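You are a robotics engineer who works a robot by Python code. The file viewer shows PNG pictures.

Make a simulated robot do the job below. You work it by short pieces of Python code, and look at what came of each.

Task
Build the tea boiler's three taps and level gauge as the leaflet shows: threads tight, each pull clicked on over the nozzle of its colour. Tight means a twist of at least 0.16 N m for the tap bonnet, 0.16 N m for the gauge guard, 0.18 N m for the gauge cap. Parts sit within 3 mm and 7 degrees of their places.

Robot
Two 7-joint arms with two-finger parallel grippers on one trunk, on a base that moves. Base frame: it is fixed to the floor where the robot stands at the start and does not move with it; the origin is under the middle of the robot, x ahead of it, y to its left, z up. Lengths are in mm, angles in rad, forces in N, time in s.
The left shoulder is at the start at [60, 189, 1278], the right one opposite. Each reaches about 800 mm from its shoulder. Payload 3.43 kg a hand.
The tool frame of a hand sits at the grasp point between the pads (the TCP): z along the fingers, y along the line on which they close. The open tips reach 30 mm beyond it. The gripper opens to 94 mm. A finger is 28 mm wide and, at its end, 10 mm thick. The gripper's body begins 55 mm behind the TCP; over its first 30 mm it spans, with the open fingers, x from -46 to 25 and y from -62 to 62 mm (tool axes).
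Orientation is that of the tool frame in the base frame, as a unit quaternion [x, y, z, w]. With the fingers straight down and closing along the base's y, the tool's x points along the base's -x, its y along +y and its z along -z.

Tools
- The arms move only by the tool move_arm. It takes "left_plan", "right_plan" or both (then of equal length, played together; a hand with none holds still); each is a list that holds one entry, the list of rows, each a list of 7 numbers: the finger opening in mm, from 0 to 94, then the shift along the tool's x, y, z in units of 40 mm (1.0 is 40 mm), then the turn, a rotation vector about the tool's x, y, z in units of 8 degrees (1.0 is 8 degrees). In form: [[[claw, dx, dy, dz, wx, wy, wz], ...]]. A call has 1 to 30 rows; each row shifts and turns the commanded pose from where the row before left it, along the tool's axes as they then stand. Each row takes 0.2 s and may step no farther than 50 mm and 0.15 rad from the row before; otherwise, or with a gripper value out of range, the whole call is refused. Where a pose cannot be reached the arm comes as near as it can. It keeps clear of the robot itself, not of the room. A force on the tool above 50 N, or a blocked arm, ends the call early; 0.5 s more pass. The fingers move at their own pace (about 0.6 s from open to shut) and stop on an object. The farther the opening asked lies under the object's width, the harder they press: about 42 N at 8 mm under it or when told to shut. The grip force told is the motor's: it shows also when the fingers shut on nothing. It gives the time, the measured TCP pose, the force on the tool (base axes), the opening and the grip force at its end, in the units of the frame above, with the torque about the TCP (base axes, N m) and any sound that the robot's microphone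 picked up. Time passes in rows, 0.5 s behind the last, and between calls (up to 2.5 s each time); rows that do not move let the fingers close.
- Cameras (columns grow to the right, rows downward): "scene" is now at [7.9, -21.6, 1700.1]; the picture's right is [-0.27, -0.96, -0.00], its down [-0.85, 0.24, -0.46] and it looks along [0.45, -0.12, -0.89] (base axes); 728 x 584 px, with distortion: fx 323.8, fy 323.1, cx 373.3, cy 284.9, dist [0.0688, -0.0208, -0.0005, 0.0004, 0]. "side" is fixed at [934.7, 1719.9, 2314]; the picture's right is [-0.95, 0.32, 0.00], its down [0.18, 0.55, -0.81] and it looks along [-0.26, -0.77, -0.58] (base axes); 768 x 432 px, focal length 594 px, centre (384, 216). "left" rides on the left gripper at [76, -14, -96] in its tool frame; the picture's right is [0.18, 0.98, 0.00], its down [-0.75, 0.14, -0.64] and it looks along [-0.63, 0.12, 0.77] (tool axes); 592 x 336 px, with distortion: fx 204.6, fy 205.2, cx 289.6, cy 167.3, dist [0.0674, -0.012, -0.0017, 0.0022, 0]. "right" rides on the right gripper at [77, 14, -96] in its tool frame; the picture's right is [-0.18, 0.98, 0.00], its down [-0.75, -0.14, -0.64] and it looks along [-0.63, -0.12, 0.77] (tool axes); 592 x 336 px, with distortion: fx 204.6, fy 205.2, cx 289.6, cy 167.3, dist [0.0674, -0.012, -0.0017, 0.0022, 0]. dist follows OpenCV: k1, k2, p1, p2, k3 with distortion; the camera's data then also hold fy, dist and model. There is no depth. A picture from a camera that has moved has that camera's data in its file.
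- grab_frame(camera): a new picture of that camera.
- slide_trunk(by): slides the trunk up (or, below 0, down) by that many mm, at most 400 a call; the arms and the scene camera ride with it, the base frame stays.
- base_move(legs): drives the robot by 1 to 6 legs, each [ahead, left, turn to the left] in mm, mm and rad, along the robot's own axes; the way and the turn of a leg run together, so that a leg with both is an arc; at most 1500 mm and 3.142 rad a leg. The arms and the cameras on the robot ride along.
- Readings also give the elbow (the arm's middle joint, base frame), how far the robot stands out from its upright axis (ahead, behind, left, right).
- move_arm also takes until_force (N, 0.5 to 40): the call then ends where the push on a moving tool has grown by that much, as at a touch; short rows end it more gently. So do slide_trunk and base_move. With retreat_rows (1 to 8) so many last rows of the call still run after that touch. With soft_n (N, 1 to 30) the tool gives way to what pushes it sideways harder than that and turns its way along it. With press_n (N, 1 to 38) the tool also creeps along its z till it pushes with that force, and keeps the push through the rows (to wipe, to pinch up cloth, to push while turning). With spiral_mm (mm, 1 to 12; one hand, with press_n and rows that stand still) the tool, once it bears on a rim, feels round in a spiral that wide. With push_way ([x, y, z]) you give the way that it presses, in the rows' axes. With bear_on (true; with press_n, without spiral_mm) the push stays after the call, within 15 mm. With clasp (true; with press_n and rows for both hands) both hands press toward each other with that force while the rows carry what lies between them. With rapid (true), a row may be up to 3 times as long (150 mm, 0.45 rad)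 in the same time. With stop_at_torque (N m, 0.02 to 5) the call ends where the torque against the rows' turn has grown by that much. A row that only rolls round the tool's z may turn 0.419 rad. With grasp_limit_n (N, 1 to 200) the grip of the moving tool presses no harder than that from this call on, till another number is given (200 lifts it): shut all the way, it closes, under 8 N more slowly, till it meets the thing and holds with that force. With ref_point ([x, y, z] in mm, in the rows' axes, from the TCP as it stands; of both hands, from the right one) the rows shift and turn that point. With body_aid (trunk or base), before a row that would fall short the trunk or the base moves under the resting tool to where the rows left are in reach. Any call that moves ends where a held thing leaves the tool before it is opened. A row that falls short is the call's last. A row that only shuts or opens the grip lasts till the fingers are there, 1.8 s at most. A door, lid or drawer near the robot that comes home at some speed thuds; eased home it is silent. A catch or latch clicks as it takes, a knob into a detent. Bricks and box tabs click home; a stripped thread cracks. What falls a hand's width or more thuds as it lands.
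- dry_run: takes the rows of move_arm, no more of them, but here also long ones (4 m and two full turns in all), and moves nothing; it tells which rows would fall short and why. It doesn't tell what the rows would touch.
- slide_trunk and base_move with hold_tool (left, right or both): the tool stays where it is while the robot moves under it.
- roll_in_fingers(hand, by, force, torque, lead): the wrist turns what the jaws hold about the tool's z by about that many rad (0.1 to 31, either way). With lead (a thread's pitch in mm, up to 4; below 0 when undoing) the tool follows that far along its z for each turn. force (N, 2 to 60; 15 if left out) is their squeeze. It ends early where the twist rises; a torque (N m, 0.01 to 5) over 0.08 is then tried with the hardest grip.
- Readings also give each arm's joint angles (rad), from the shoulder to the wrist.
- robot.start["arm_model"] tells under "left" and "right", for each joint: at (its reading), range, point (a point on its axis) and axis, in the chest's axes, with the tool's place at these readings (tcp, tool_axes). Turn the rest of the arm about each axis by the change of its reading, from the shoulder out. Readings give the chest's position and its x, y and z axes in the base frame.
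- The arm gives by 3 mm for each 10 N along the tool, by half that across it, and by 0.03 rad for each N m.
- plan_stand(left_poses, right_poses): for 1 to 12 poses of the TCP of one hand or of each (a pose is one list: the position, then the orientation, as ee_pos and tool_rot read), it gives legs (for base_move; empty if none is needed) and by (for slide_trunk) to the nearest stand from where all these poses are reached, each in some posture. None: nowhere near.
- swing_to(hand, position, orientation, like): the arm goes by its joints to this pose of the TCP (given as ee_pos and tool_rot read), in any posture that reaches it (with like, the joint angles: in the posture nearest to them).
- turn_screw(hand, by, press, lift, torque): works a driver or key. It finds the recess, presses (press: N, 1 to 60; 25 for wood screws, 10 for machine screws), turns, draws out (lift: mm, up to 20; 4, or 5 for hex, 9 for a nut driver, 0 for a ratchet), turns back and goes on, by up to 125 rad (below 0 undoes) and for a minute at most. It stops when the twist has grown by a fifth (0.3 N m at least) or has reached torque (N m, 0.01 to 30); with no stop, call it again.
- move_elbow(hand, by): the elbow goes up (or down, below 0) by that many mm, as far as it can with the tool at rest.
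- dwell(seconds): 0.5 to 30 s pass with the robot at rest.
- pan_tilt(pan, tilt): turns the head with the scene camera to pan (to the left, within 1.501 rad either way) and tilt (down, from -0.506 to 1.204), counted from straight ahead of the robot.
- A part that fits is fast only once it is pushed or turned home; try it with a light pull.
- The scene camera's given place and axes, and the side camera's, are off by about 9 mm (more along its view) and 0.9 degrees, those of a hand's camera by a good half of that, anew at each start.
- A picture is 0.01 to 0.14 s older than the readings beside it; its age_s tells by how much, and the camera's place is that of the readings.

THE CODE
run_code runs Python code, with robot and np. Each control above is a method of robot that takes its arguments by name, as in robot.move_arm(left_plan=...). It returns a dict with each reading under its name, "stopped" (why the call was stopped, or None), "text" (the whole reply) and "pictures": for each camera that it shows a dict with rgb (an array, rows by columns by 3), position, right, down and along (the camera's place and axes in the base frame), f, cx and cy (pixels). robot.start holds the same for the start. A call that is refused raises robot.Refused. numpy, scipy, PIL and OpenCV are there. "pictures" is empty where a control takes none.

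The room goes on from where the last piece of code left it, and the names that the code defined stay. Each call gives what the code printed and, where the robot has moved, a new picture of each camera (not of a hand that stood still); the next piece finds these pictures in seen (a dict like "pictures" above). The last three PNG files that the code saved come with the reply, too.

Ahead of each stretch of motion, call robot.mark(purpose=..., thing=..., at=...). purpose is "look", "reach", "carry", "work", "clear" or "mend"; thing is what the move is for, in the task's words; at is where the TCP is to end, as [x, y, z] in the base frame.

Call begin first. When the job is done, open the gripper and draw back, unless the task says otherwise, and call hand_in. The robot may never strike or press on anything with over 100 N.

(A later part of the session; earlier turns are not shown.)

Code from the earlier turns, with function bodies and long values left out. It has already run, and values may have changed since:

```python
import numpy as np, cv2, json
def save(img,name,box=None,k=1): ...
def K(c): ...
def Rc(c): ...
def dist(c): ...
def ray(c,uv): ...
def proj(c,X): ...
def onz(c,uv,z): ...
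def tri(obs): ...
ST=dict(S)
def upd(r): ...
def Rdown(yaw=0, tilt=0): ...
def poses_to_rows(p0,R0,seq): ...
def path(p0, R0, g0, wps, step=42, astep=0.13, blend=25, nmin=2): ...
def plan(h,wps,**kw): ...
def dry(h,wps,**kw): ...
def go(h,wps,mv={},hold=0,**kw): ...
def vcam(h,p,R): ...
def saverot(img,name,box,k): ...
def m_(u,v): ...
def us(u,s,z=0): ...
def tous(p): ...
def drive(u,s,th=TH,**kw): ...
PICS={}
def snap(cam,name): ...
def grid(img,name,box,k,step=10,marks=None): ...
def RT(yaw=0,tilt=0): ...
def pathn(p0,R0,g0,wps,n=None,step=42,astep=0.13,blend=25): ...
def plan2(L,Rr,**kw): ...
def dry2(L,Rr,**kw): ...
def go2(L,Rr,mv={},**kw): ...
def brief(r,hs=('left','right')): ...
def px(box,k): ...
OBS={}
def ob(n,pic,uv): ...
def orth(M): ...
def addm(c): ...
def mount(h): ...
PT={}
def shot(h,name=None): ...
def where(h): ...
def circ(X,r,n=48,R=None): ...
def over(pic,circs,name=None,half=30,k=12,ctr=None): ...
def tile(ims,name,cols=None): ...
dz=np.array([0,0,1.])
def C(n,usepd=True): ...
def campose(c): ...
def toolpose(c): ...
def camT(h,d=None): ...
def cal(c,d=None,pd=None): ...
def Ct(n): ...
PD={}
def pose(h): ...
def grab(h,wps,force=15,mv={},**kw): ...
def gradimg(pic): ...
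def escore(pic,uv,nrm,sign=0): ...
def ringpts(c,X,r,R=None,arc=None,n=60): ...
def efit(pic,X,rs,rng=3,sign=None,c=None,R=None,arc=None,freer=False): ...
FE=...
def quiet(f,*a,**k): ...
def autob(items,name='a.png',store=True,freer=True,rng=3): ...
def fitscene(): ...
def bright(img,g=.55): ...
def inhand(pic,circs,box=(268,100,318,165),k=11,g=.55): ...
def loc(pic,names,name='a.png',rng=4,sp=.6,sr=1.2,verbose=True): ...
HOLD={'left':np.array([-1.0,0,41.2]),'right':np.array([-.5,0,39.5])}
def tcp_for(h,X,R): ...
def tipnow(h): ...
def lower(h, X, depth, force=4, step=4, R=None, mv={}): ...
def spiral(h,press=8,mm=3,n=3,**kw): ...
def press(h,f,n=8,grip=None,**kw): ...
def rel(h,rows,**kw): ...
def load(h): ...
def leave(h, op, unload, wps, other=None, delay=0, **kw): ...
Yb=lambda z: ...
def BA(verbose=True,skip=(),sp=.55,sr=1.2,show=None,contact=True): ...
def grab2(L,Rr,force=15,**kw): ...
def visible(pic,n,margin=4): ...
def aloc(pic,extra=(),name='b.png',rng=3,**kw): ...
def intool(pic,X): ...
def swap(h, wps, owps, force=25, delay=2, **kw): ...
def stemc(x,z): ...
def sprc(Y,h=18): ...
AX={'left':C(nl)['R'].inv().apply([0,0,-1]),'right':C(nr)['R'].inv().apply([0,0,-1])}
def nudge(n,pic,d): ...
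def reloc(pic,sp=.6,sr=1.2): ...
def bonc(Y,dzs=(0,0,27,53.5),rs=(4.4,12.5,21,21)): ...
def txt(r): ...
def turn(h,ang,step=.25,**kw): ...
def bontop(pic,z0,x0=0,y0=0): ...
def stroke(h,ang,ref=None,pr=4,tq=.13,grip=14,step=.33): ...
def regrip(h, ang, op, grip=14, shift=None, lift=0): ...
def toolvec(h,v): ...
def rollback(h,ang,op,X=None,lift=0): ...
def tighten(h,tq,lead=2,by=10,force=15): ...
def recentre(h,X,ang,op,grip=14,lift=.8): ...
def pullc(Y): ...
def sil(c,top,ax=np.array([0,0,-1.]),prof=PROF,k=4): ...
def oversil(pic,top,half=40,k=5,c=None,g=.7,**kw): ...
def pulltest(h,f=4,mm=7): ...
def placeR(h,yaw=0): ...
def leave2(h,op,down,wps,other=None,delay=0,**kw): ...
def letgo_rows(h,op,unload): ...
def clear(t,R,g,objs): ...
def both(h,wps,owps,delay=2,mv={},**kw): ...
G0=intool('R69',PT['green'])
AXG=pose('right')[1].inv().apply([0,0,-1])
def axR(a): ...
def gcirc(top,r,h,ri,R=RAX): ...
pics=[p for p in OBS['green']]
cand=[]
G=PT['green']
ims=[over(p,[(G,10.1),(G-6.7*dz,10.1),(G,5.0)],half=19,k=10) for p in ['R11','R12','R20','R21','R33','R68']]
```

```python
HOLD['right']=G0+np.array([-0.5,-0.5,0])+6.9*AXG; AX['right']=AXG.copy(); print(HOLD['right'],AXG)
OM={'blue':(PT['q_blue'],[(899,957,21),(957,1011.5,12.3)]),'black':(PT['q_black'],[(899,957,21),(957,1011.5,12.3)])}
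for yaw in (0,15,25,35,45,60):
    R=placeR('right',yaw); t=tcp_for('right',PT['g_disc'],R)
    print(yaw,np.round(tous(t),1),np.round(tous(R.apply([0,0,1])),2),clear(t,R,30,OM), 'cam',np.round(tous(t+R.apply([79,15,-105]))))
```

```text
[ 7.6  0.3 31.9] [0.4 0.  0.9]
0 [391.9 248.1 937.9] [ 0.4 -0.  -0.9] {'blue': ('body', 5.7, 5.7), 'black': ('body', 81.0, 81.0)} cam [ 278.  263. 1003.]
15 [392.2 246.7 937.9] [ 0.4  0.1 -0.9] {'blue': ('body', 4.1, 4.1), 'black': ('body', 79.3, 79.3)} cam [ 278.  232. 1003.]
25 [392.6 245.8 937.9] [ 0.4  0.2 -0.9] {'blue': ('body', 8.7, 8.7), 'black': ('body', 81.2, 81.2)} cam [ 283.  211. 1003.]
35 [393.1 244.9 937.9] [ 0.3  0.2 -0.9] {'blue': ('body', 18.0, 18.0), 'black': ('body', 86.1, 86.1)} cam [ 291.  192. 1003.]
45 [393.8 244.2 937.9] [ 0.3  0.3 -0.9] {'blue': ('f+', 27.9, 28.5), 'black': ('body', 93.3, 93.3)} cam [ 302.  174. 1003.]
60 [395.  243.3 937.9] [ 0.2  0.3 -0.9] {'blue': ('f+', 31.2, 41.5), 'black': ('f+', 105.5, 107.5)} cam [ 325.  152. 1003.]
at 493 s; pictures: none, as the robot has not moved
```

```python
RGp=placeR('right',45)
th_=tcp_for('right',PT['g_tip']+24*dz,RGp)
p0,_=pose('left')
print(robot.dry_run(right_plan=[plan('right',[(th_+60*dz+us(-10,-50,0),RGp,0),(th_,RGp,0),(th_-49*dz,RGp,0)])])['text'])
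robot.mark(purpose='carry',thing='green seal',at=[float(x) for x in tcp_for('right',PT['g_disc'],RGp)])
r=leave('left',40,-.4,[(np.r_[p0[:2],1066],RT(),40),(us(390,600,1085),RT(),36)],other=[(th_+55*dz+us(-8,-45,0),RGp,0),(th_,RGp,0)],delay=2,step=36,blend=18)
pr_=shot('right'); print(pr_); where('right'); print(tous(tipnow('right')-PT['g_tip']))
b=over(pr_,[(PT['g_disc'],13.0),(PT['g_tip'],3.7)],half=30,k=12)
tile([b],'a.png')
```

```text
every row is in reach
t 497.2 stopped None []
  left us [ 388.2  600.2 1084.7] yaw 0.1 z [0.002, 0.0, -1.0] F [-0.7  0.1 -0.6] M [0.01, -0.02, 0.01] grip 36.7 0.1
  right us [392.5 245.7 986.6] yaw 45.1 z [0.281, 0.281, -0.918] F [ 0.2  0.4 -0.4] M [-0.03, -0.01, -0.01] grip 19.1 12.1
   {"left joints allow a turn about the tool's z of": [2.618, -3.316], "right joints allow a turn about the tool's z of": [2.967, -4.363]}
R72
  true right [392.59, 245.35, 985.98] yaw 45.01 z [0.2815, 0.281, -0.9175]
[-1.4  1.  24. ]
at 497 s; pictures: scene, right, left, side, a.png
```

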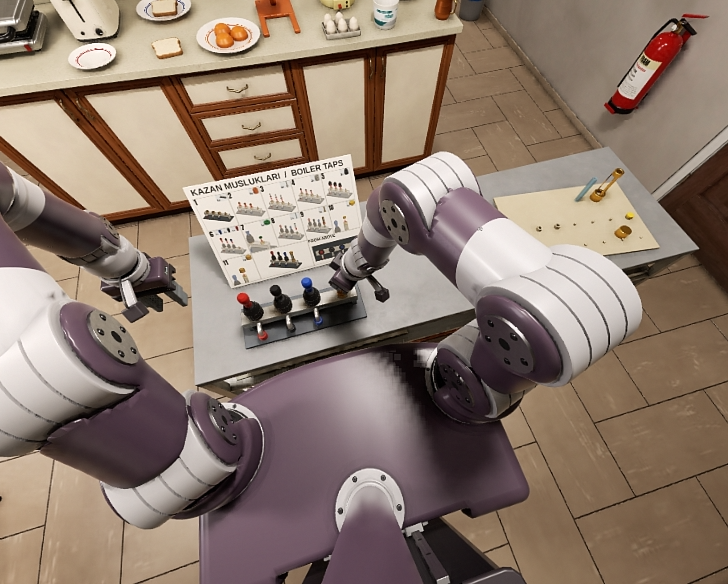

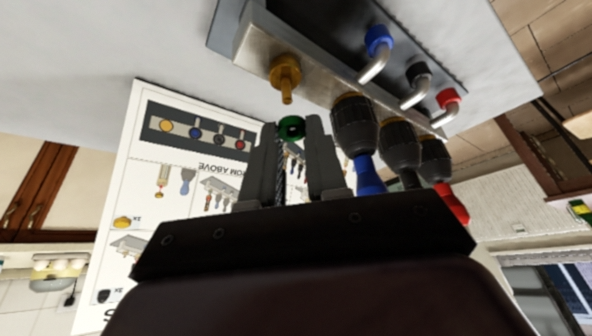

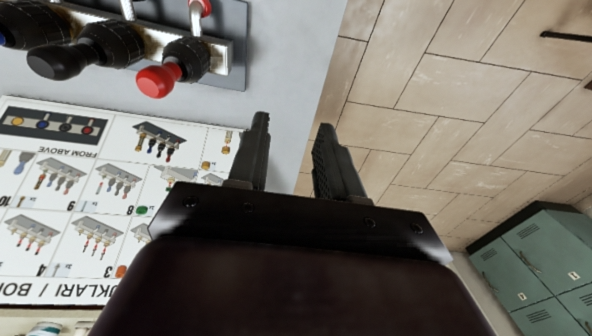

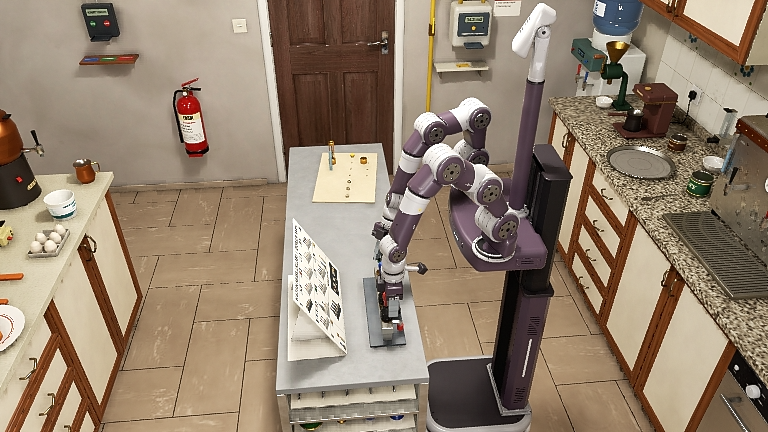

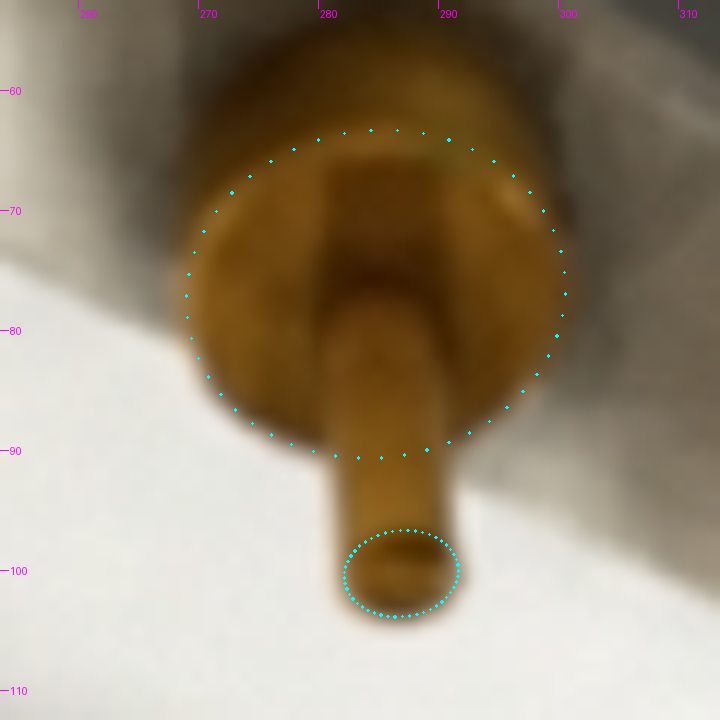

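```python
XG=(PT['g_tip']+np.r_[PT['g_disc'][:2],PT['g_tip'][2]])/2; print(tous(XG))
r=lower('right',XG,25.5,force=2.5,step=5,R=RGp)
pr_=[k for k in PICS if k[0]=='R'][-1]
b=over(pr_,[(PT['g_disc'],13.0),(PT['g_tip'],4),(PT['g_disc']+7*dz,10.1)],half=30,k=12)
tile([b],'a.png')
```

```text
[397.7 248.5 929.6]
t 499.2 stopped stopped in row 8 (right hand): the force on the tool changed by as much as was asked; the commanded pose now lies on the row's line, as far along as the tool got []
  right us [394.8 243.1 962.5] yaw 44.9 z [0.28, 0.28, -0.918] F [0.3 0.2 0.1] M [-0.0, 0.02, -0.02] grip 19.0 12.1
   {"right joints allow a turn about the tool's z of": [2.967, -4.014], 'stopped in row 8 (right hand)': "the force on the tool changed by as much as was asked; the commanded pose now lies on the row's line, as far along as the tool got"}
R73 tip - target [ 0.5 -0.8 -0. ]
at 499 s; pictures: scene, right, side, a.png
```

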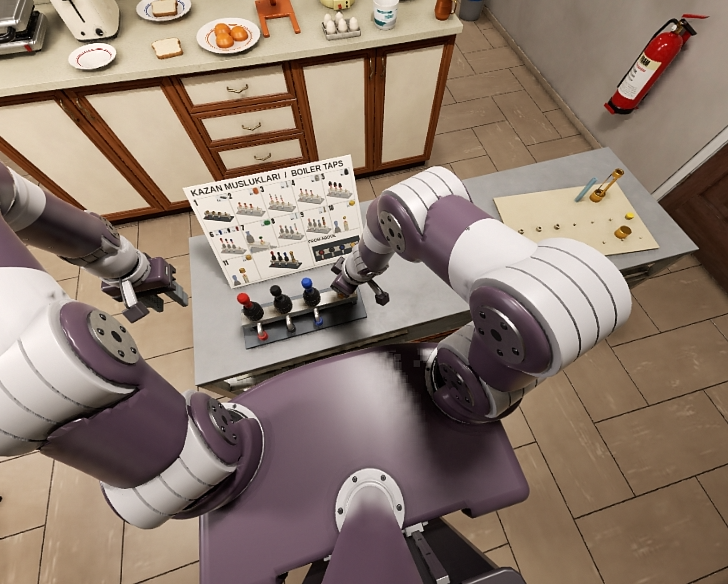

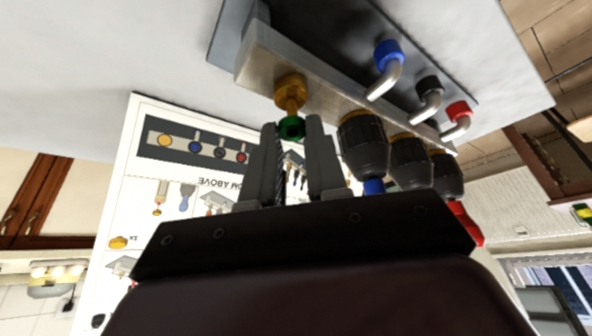

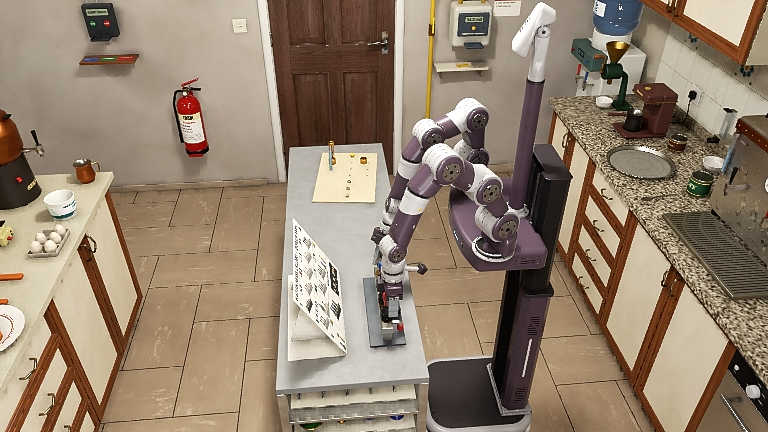

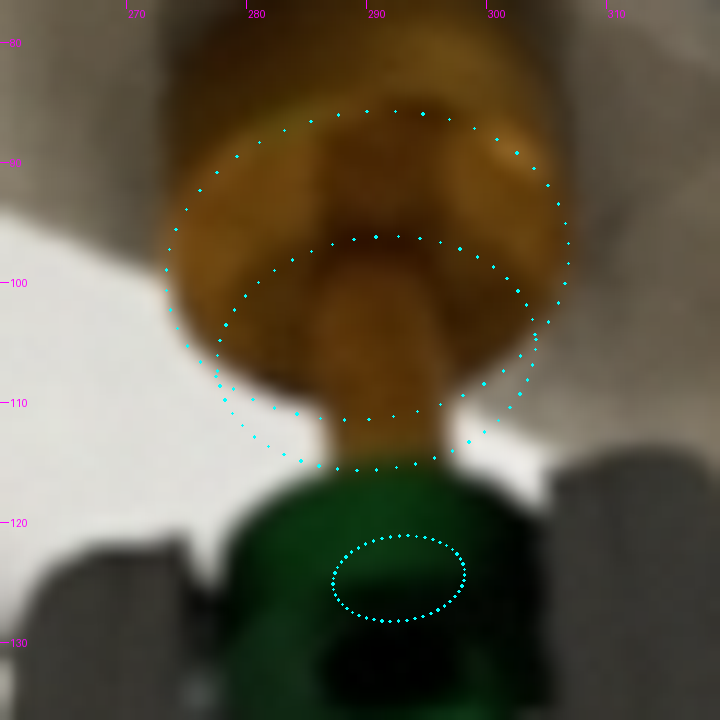

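```python
r=lower('right',XG+us(-0.2,0.2,0),25.5,force=3,step=3,R=RGp)
pr_=[k for k in PICS if k[0]=='R'][-1]
b=over(pr_,[(PT['g_disc'],13.0),(PT['g_tip'],4),(PT['g_disc']+7*dz,10.1)],half=30,k=12)
tile([b],'a.png')
```

```text
t 501.6 stopped stopped in row 9 (right hand): the force on the tool changed by as much as was asked; the commanded pose now lies on the row's line, as far along as the tool got []
  right us [393.3 244.4 942.8] yaw 44.9 z [0.281, 0.28, -0.918] F [ 0.1  0.  -0.3] M [0.01, -0.01, -0.02] grip 19.0 12.0
   {"right joints allow a turn about the tool's z of": [2.967, -3.84], 'stopped in row 9 (right hand)': "the force on the tool changed by as much as was asked; the commanded pose now lies on the row's line, as far along as the tool got"}
R74 tip - target [ -0.2  -0.5 -19.3]
at 502 s; pictures: scene, right, side, a.png
```

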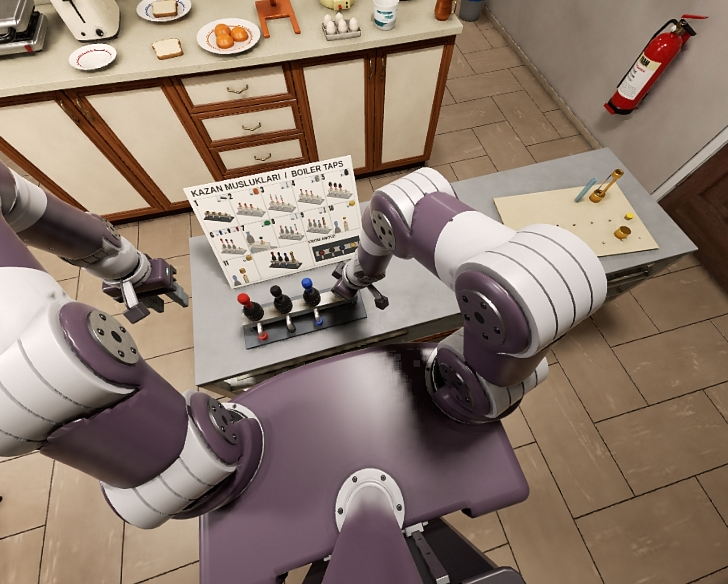

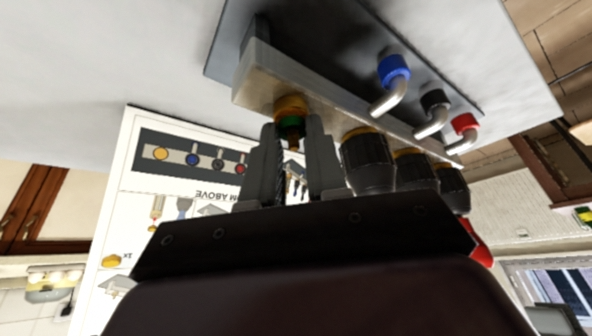

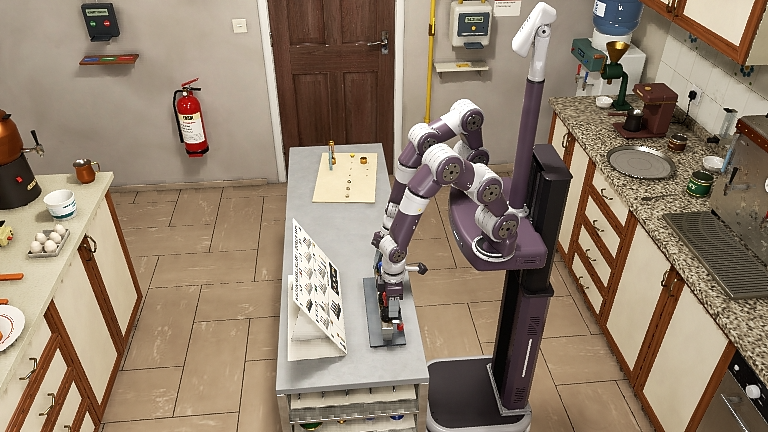

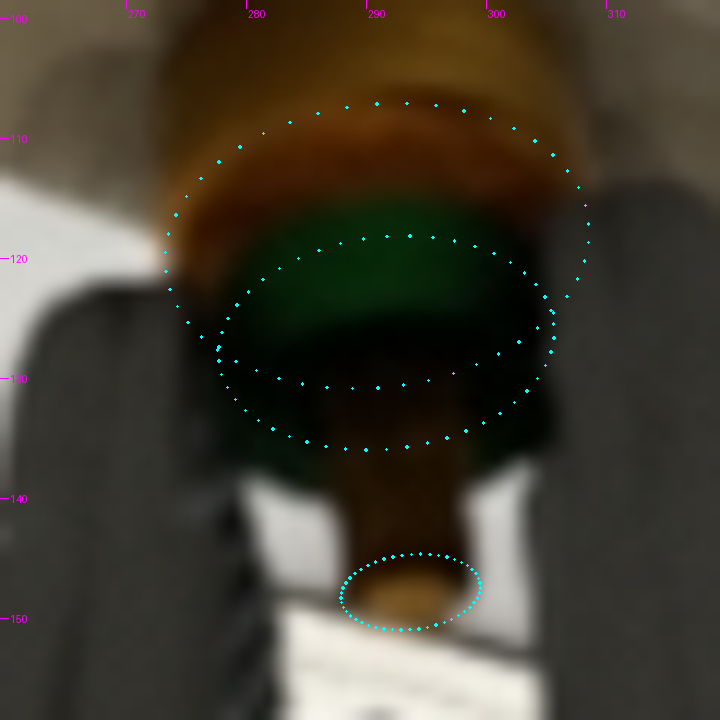

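```python
r=lower('right',XG+us(-0.2,0.2,0),25.5,force=6,step=2,R=RGp)
pr_=[k for k in PICS if k[0]=='R'][-1]
b=over(pr_,[(PT['g_disc'],13.0),(PT['g_tip'],4),(PT['g_disc']+7*dz,10.1),(PT['g_disc'],10.1)],half=30,k=12)
c_=inhand(pr_,gcirc(G0+np.array([-0.5,-0.5,0]),10.1,6.9,4.4),box=(262,98,322,158),k=12,g=0.5)
tile([b,c_],'a.png')
```

```text
t 503.3 stopped stopped in row 5 (right hand): the force on the tool changed by as much as was asked; the commanded pose now lies on the row's line, as far along as the tool got []
  right us [393.8 244.7 940.6] yaw 44.8 z [0.28, 0.279, -0.918] F [-1.1 -2.  -0.6] M [-0.04, -0.01, -0.03] grip 19.0 12.3
   {"right joints allow a turn about the tool's z of": [2.967, -3.84], 'stopped in row 5 (right hand)': "the force on the tool changed by as much as was asked; the commanded pose now lies on the row's line, as far along as the tool got"}
R75 tip - target [ -0.6   0.1 -21.8]
at 503 s; pictures: scene, right, side, a.png
```

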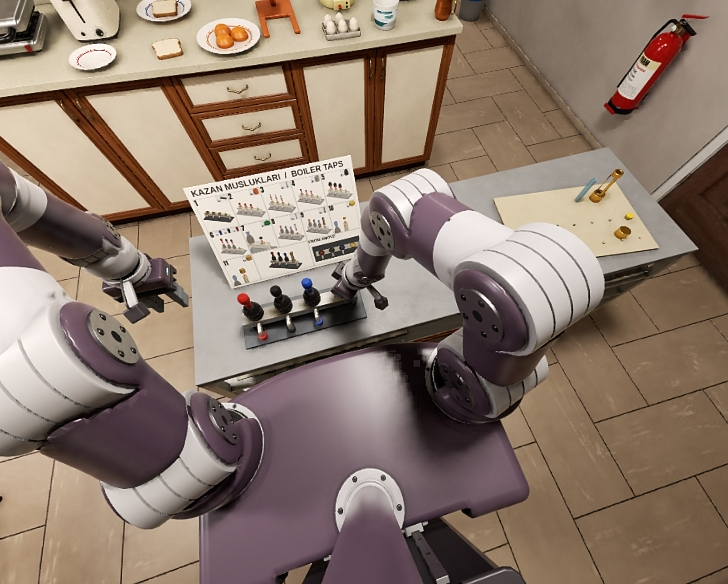

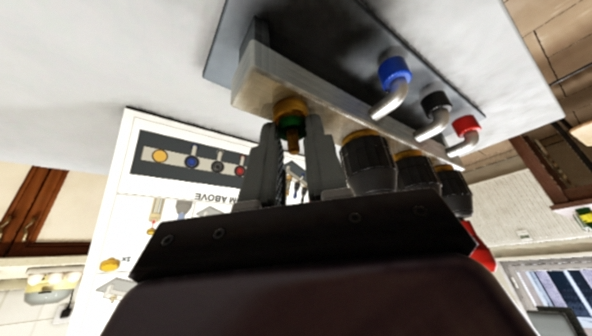

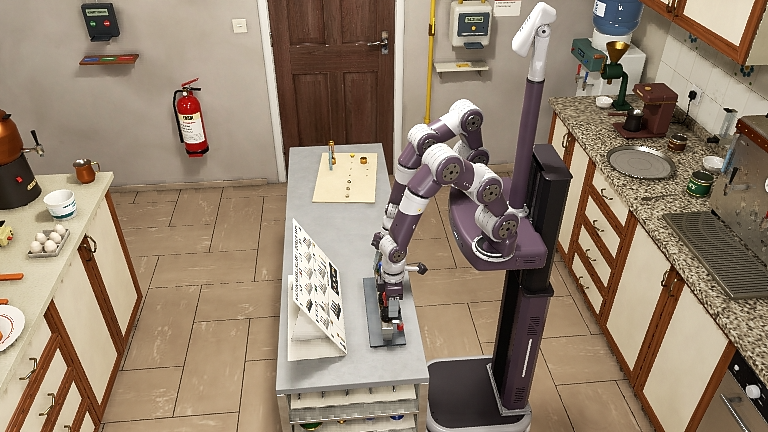

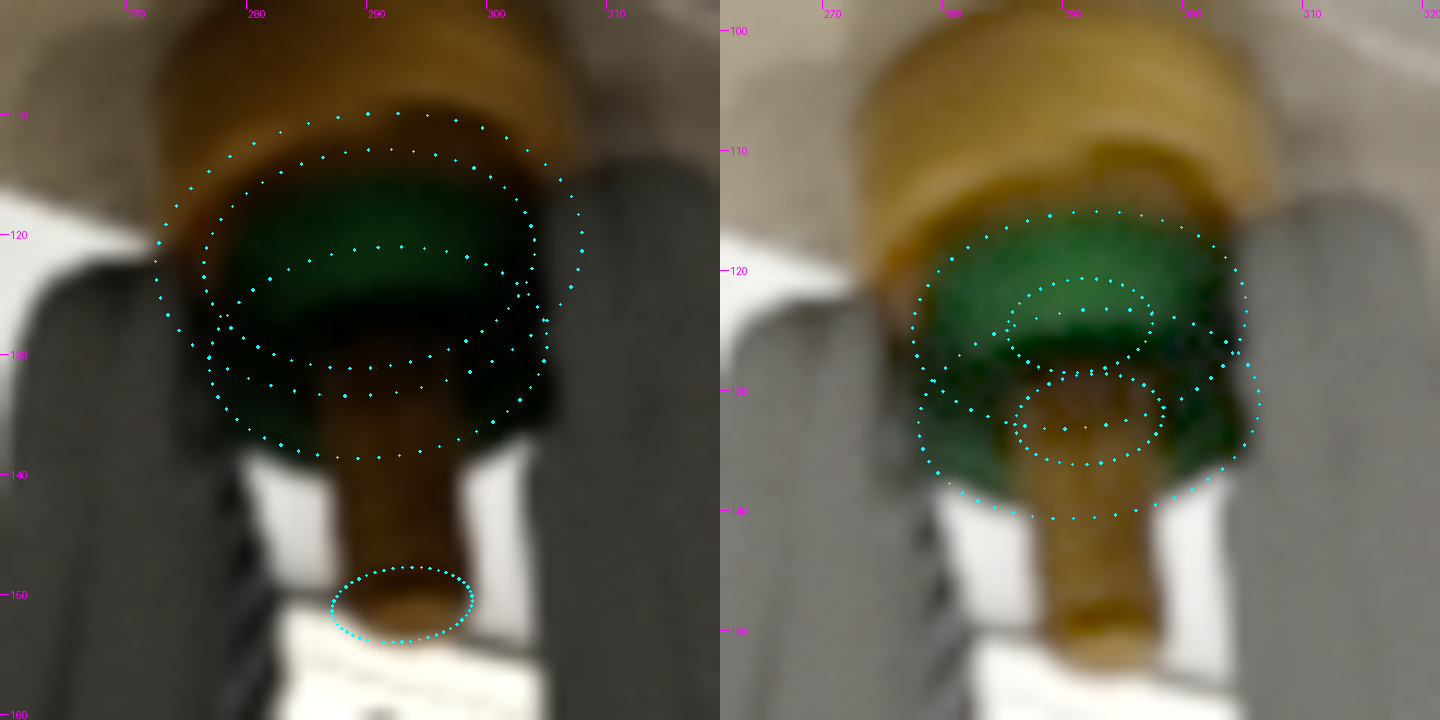

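```python
print([l for l in r['text'].split('\n') if l.startswith(('stands','robot','trunk','chest','head'))])
fr=robot.grab_frame(camera='scene'); sc=fr['pictures']['scene'] if 'pictures' in fr else fr
print(sc.keys())
for uv in [(522,20),(560,85),(600,142)]:
    try: print(uv,np.round(tous(onz(sc,np.array(uv,float),0))))
    except Exception as e: print('err',e)
for uv in [(606,148),(697,250)]:
    print('table corner',uv,np.round(tous(onz(sc,np.array(uv,float),824))))
```

```text
['trunk travel left (down, up): [-858.0, 132.0]', 'robot x, y, heading: [71.0, 280.8, -0.225]', 'stands out: [434.0, 245.0, 356.0, 271.0]', 'chest position: [71.5, 284.1, 1285.7]', 'chest axes: [[0.9752, -0.2215, -0.0013], [0.2215, 0.9752, -0.0003], [0.0013, 0.0, 1.0]]', 'head pan, tilt: [-0.274, 1.087]']
dict_keys(['position', 'right', 'down', 'along', 'f', 'cx', 'cy', 'fy', 'dist', 'model', 'age_s', 'rgb'])
(522, 20) [ 3279. -2140.    -0.]
(560, 85) [ 2269. -1977.     0.]
(600, 142) [ 1572. -1906.     0.]
table corner (606, 148) [ 785. -857.  824.]
table corner (697, 250) [ 306. -855.  824.]
at 503 s; pictures: none, as the robot has not moved
```

```python
p0,R0=pose('right')
robot.mark(purpose='clear',thing='green seal',at=[float(x) for x in us(385,-10,1085)])
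r=leave('right',32,0.3,[(p0+30*dz+us(-4,-4,0),R0,34)],step=22)
pr_=shot('right'); print(pr_)
b=over(pr_,[(PT['g_disc'],13.0),(PT['g_tip'],4),(PT['g_disc']+7*dz,10.1),(PT['g_disc'],10.1)],half=28,k=14)
tile([b],'a.png')
```

```text
t 505.2 stopped None []
  right us [390.  242.1 969.4] yaw 45.0 z [0.281, 0.278, -0.919] F [ 0.4  0.2 -0.3] M [0.0, -0.02, -0.02] grip 34.1 0.1
   {"right joints allow a turn about the tool's z of": [2.967, -4.014]}
R76
at 505 s; pictures: scene, right, side, a.png
```

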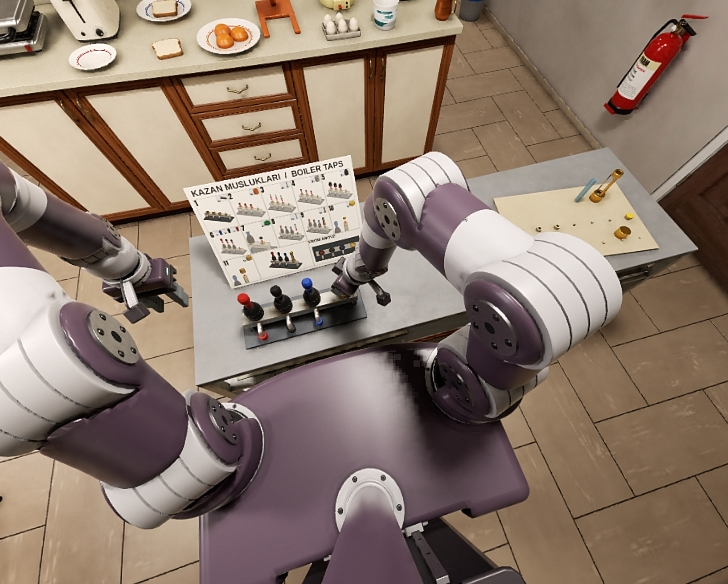

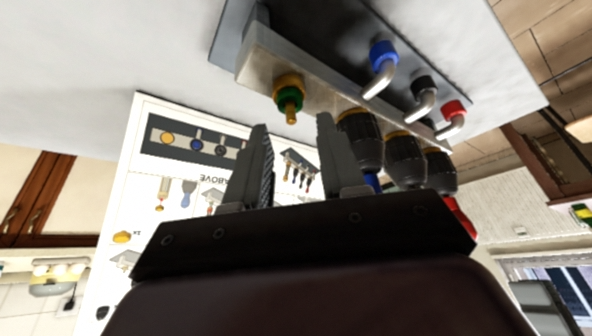

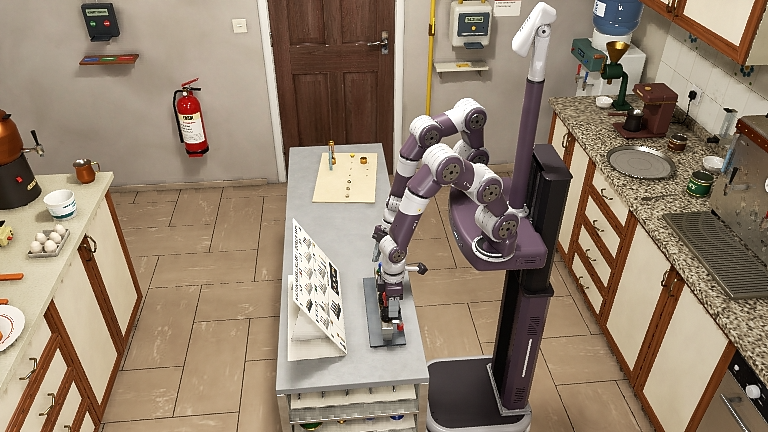

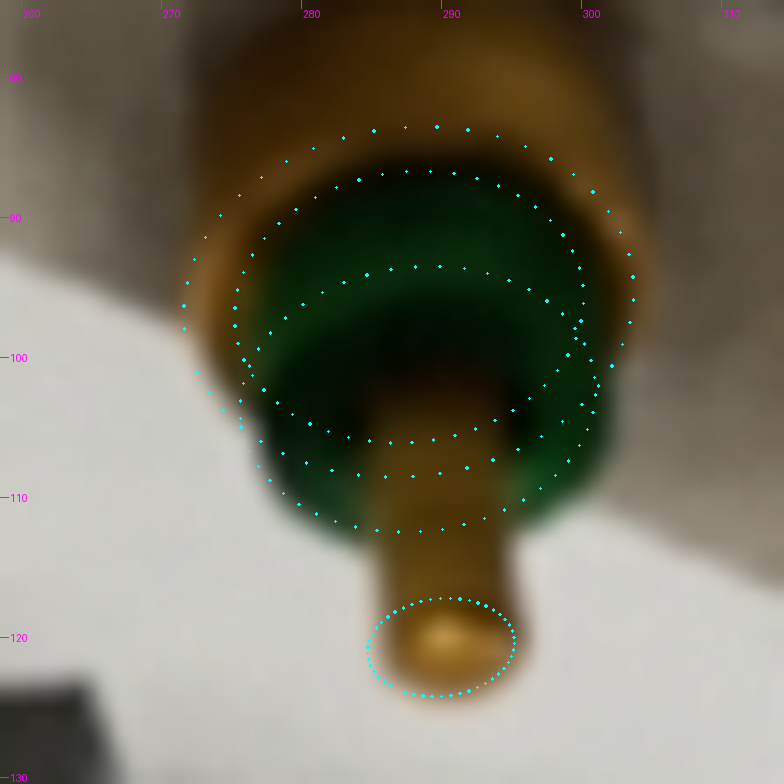

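```python
p0,R0=pose('right')
r=go('right',[(p0+45*dz+us(-4,-30,0),R0,38),(us(385,10,1085),RT(),44)],step=40,blend=22)
hg=PT['glass'].copy(); hg[2]=975
robot.mark(purpose='reach',thing='glass',at=[float(x) for x in np.r_[hg[:2],920]])
r=drive(12,-620)
wl=[(hg+45*dz+us(-25,40,0),RT(),34),(hg,RT(),34)]
d=dry('left',wl+[(np.r_[hg[:2],918],RT(),34)])
if 'every row' in d['text']:
    r=go('left',wl,step=38,blend=22)
    pl=shot('left'); print(pl); where('left')
    a=over(pl,[(PT['glass'],6.5),(np.r_[PT['glass'][:2],828.7],6.5)],half=45,k=8)
    b=over(pl,[(PT['guard'],13.5),(PT['guard'],9),(np.r_[PT['guard'][:2],828.7],17)],half=72,k=5)
    tile([a,b],'a.png')
```

```text
t 508.8 stopped None []
  right us [ 384.7   47.9 1070.2] yaw 8.6 z [0.077, 0.045, -0.996] F [-0.1  0.1  0.3] M [-0.0, -0.04, -0.01] grip 43.3 0.2
   {'right hand out of reach, approached as far as the arm can': 'row 9 (row 9: joint 5 at its end (1 is at the shoulder); short by 26.0 mm and 0.105 rad)', "right joints allow a turn about the tool's z of": [0.524, -5.411]}
t 513.7 stopped None []
  left us [ 394.1 -306.7 1086.4] yaw 0.1 z [0.002, 0.002, -1.0] F [ 0.4 -0.6 -0.5] M [-0.01, 0.01, -0.01] grip 36.7 0.1
  right us [ 390.5 -859.5 1070.1] yaw 8.7 z [0.077, 0.045, -0.996] F [ 0.   0.  -0.2] M [0.0, -0.02, 0.0] grip 43.3 0.1
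base [  11.9 -615.7    0. ] -12.719663051904275
12 every row is in reach
t 517.0 stopped None []
  left us [ 564.8 -604.8  974.3] yaw -0.2 z [-0.0, 0.004, -1.0] F [ 0.3 -0.2 -0.3] M [-0.02, 0.01, 0.02] grip 34.5 0.1
   {"left joints allow a turn about the tool's z of": [3.316, -2.618]}
L84
  true left [564.85, -604.67, 974.58] yaw -0.09 z [0.0001, 0.004, -1.0]
at 517 s; pictures: scene, right, left, side, a.png
```

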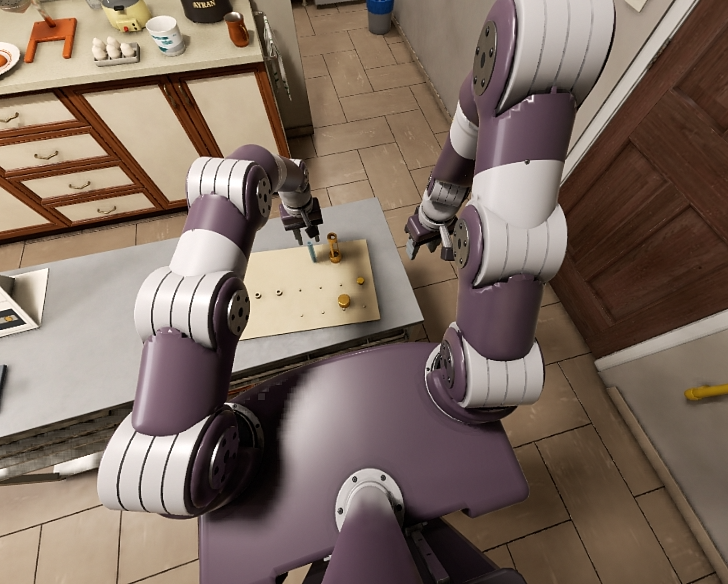

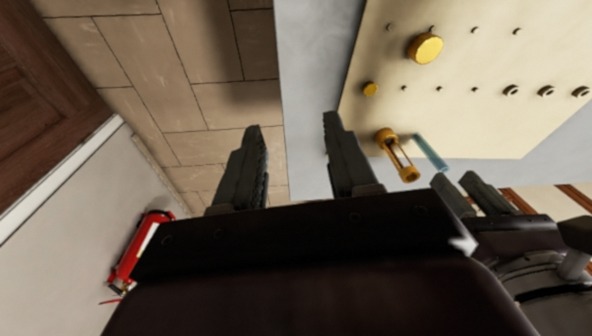

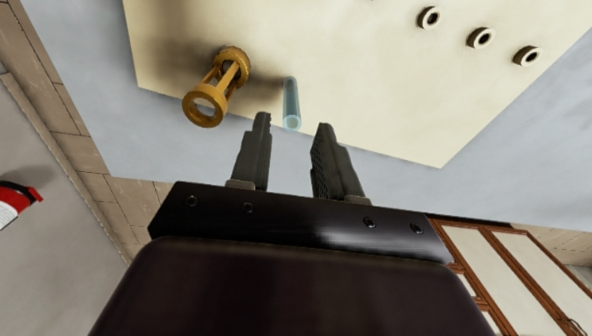

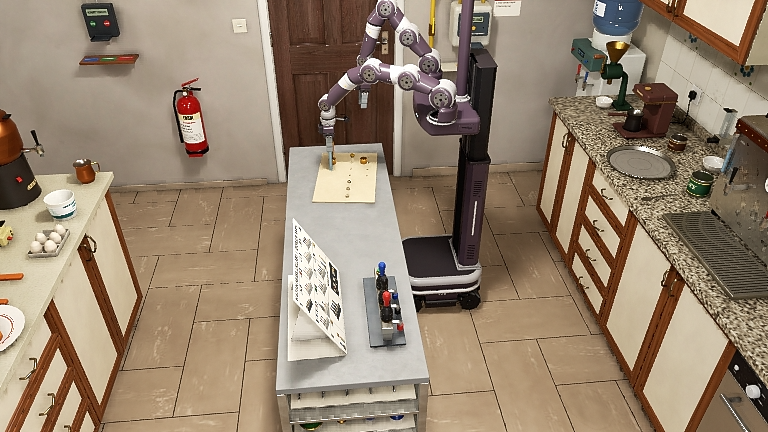

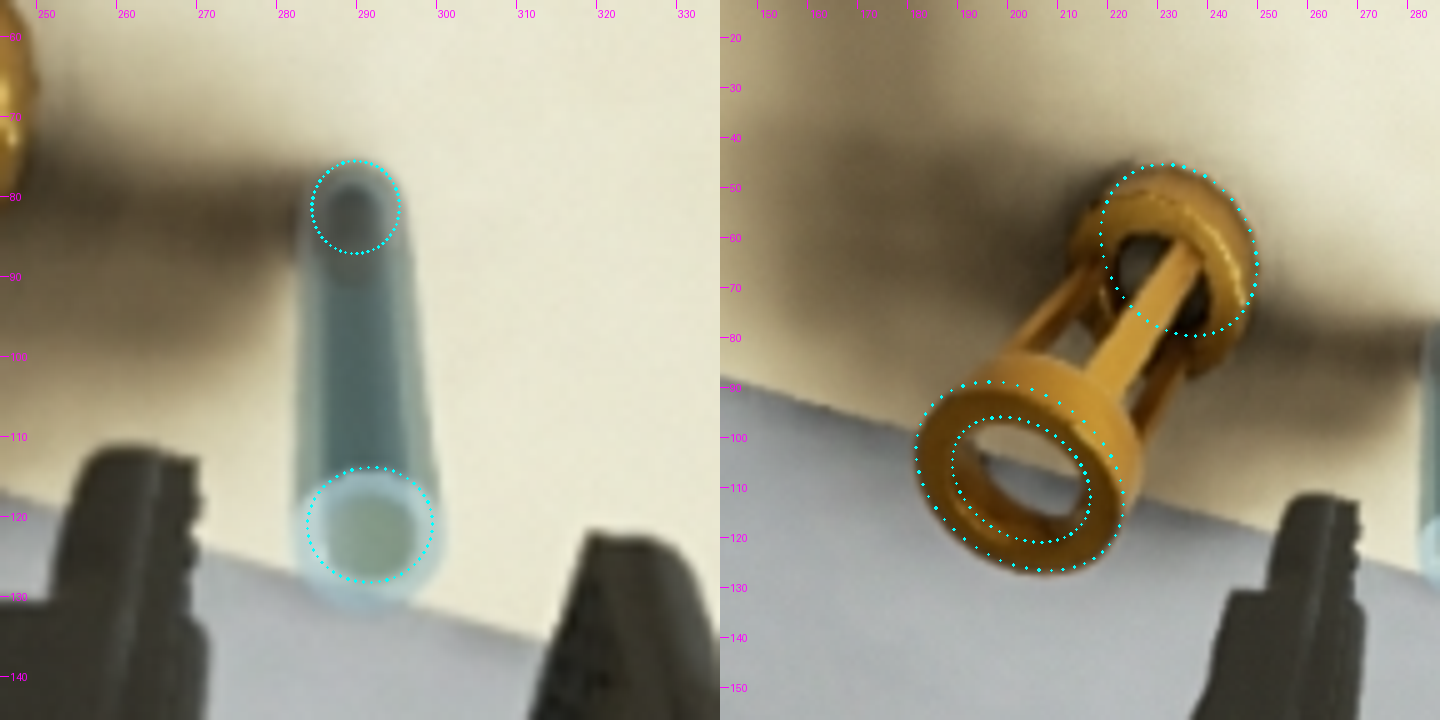

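```python
pr_=shot('right'); print(pr_)
c=C('L84')
for z in (927.2,926,928.5): print(z,tous(onz(c,np.array([291.6,122.7]),z)))
print('bottom',tous(onz(c,np.array([289.5,82.4]),828.7)))
GL=us(564.8,-604.3,927.2)
ims=[over(p,[(GL,8),(GL,4.7),(np.r_[GL[:2],828.7],8)],half=h,k=k) for p,h,k in [('L84',36,7),(pr_,36,7),('R70',36,7),('R68',63,4)]]
tile(ims,'a.png',cols=2)
print(np.round(ST['right_joints'],2) if 'right_joints' in ST else [k for k in ST if 'joint' in k])
```

```text
R77
927.2 [ 564.6 -604.   927.2]
926 [ 565.3 -603.9  926. ]
928.5 [ 564.  -604.2  928.5]
bottom [ 564.4 -604.5  828.7]
['left_joint angles', 'right_joint angles', "left joints allow a turn about the tool's z of", "right joints allow a turn about the tool's z of"]
at 517 s; pictures: a.png
```

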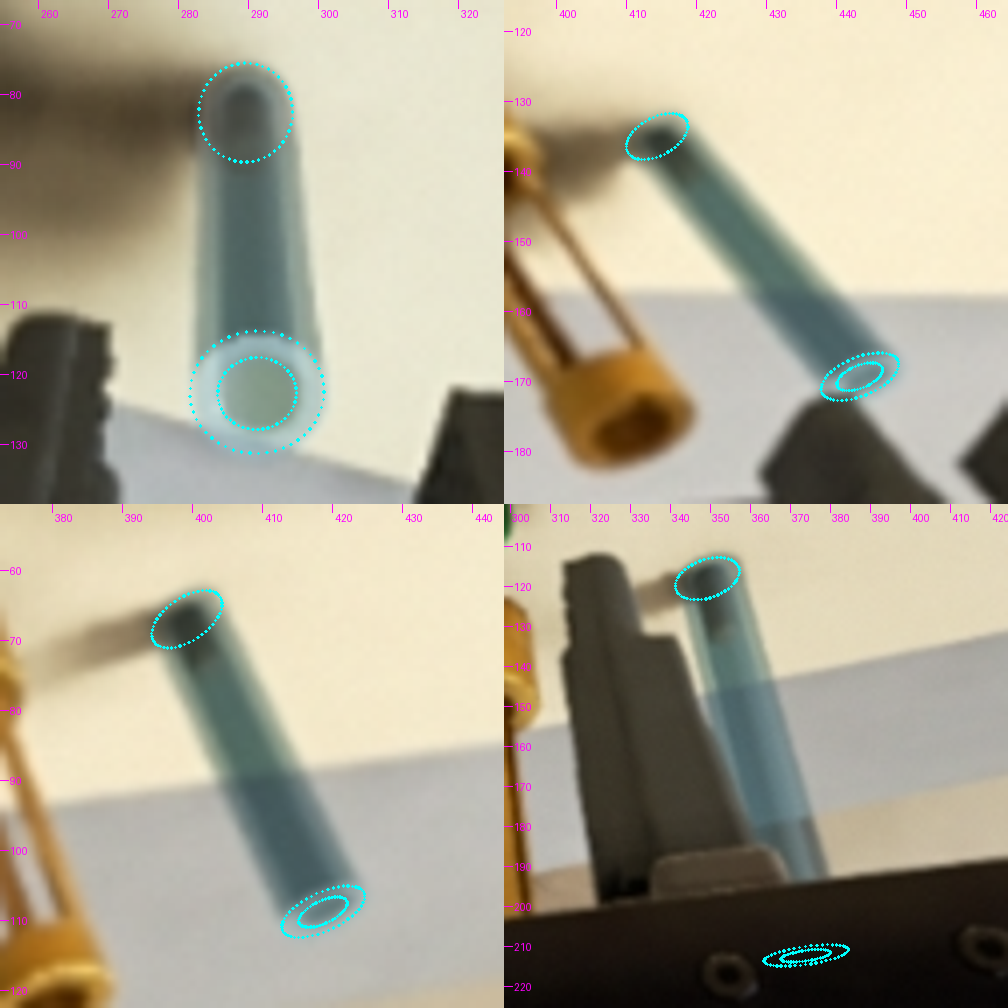

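```python
GL=us(564.6,-604.2,927.2); PT['glass']=GL
t=np.r_[GL[:2],923]
robot.mark(purpose='reach',thing='glass',at=[float(x) for x in t])
r=grab('left',[(t,RT(),32)],force=15,step=18)
where('left'); pl=shot('left'); print(pl,intool(pl,GL),intool(pl,np.r_[GL[:2],828.7]))
a=over(pl,[(GL,7.8),(GL,4.7),(np.r_[GL[:2],828.7],7.8)],half=48,k=9)
tile([a],'a.png')
print(np.round(ST['right_joint angles'],2)); print([ (j['range']) for j in robot.start['arm_model']['right']['joints']] if isinstance(robot.start['arm_model']['right'],dict) and 'joints' in robot.start['arm_model']['right'] else robot.start['arm_model']['right'])
```

```text
t 520.0 stopped None []
  left us [ 565.  -604.7  923.5] yaw -0.1 z [0.002, 0.0, -1.0] F [-0.6  0.6  0.4] M [-0.01, -0.03, 0.01] grip 15.4 12.8
   {'left_mean force': [0.06, 0.05, 0.12], 'right_mean force': [0.08, -0.18, -0.03], "left joints allow a turn about the tool's z of": [3.316, -2.618]}
  true left [564.98, -604.72, 923.12] yaw -0.09 z [0.0009, -0.0001, -1.0]
L85 [ 0.4  0.5 -4.1] [ 0.5  0.5 94.4]
[ 0.2  0.7 -0.2  2.4 -2.8 -0.2  2.5]
{'at': [1.55003, 0.27838, 0.38066, 1.84813, 0.0, 0.63408, -1.55003], 'range': [[-2.25147, 2.25147], [-0.31416, 2.70526], [-0.45379, 1.65806], [0.03491, 2.56563], [-2.86234, 2.86234], [-2.00713, 0.95993], [-3.00197, 3.00197]], 'point': [[59.5, -186.9, -99.3], [59.5, -186.8, 0.7], [60.3, -230.1, 153.4], [62.9, -354.6, 257.9], [64.6, -433.9, 208.9], [66.9, -543.1, 61.0], [66.9, -543.3, -9.0]], 'axis': [[0.0004, -0.0016, -1.0], [0.9998, 0.0208, 0.0004], [0.9998, 0.0208, 0.0004], [0.9998, 0.0208, 0.0004], [0.0126, -0.594, -0.8044], [0.9998, 0.0208, 0.0003], [0.0004, -0.0022, -1.0]], 'slides': [False, False, False, False, False, False, False], 'tcp': [67.0, -543.6, -144.0], 'tool_axes': [[-1.0, -0.0001, -0.0004], [-0.0001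, 1.0, -0.0022], [0.0004, -0.0022, -1.0]]}
at 520 s; pictures: scene, left, side, a.png
```

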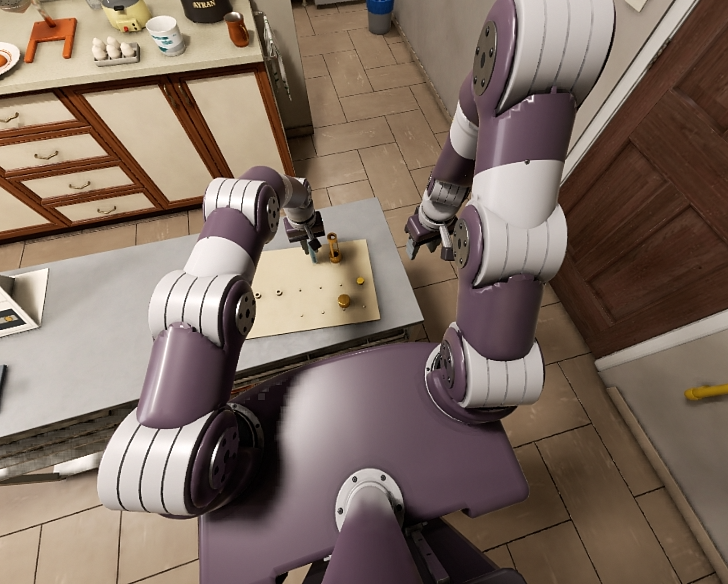

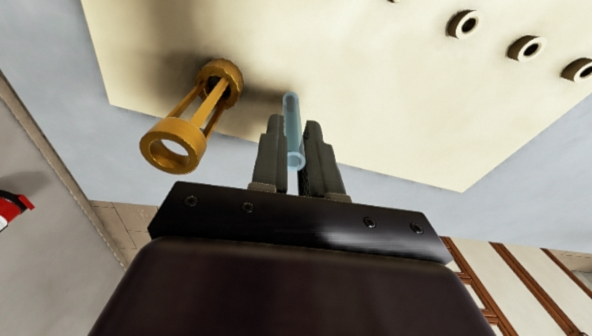

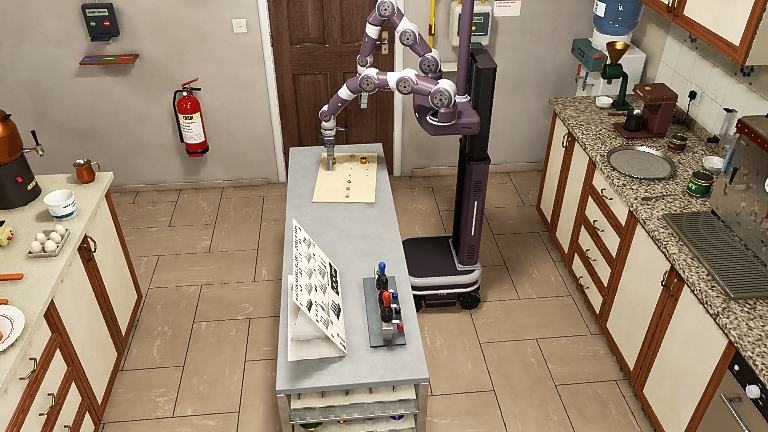

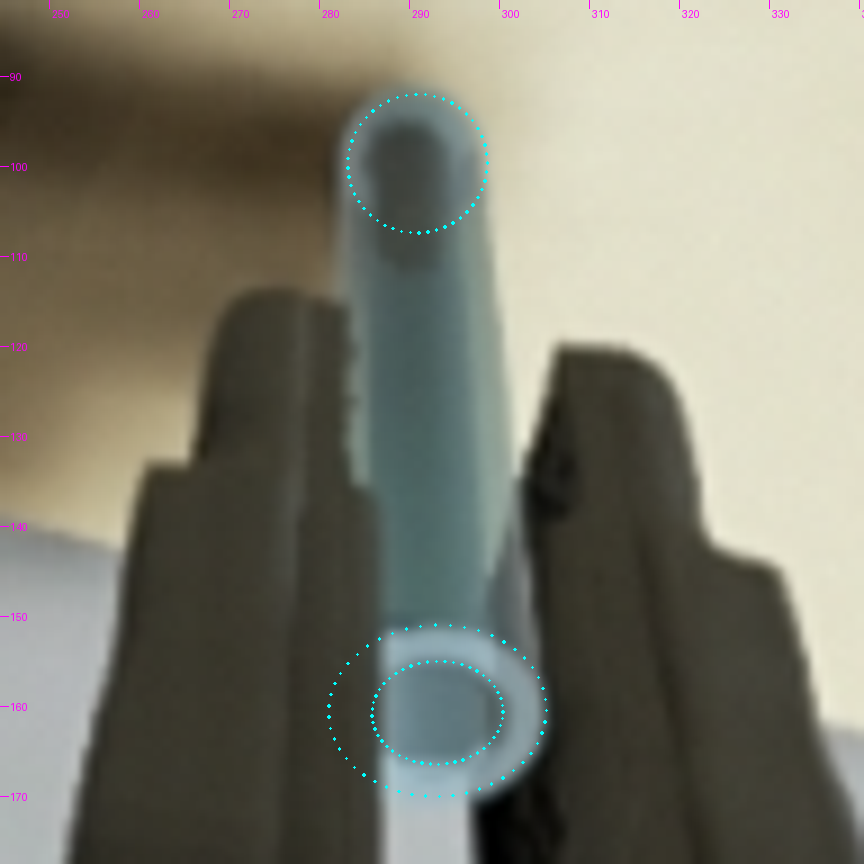

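```python
HOLD['left']=np.array([0.5,0.0,94.4]); AX['left']=np.array([0,0,1.])
GU=PT['guard']
ims=[over(p,[(GU,13.5),(GU,9),(GU-14*dz,13.5),(np.r_[GU[:2],828.7],17)],half=h,k=k) for p,h,k in [('L84',50,7),('L85',70,5)]]
tile(ims,'a.png')
hu=np.r_[GU[:2],1000]
for yaw in (0,15,30):
    wr=[(hu+35*dz+us(-25,-35,0),RT(yaw),46),(hu,RT(yaw),46),(np.r_[GU[:2],949],RT(yaw),46),(np.r_[GU[:2],990],RT(yaw),46),(us(420,-790,1100),RT(yaw),46)]
    dry('right',wr)
for p in ['R69','R72','R76','R62','R50']:
    print(p,PICS[p].get('joints'), [k for k in PICS[p] if k not in ('rgb',)])
    break
```

```text
15 right hand would fall short: row 1, 2, 3, 4, 5, 6 (row 1: joint 5 at its end (1 is at the shoulder); short by 12.0 mm and 0.017 rad; another posture of the arm reaches the last pose; with body_aid the robot looks for a place from which the rows are in reach)
15 right hand would fall short: row 1, 2, 3, 4, 5, 6 (row 1: joint 5 at its end (1 is at the shoulder); short by 11.0 mm and 0.017 rad; another posture of the arm reaches the last pose; with body_aid the robot looks for a place from which the rows are in reach)
15 right hand would fall short: row 1, 2, 3, 4, 5, 6 (row 1: joint 5 at its end (1 is at the shoulder); short by 10.0 mm and 0.017 rad; another posture of the arm reaches the last pose; with body_aid the robot looks for a place from which the rows are in reach)
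R69 None ['position', 'right', 'down', 'along', 'f', 'cx', 'cy', 'fy', 'dist', 'model', 'age_s', 'cam', 'tcp', 'q', 'grip']
at 520 s; pictures: scene, side, a.png
```

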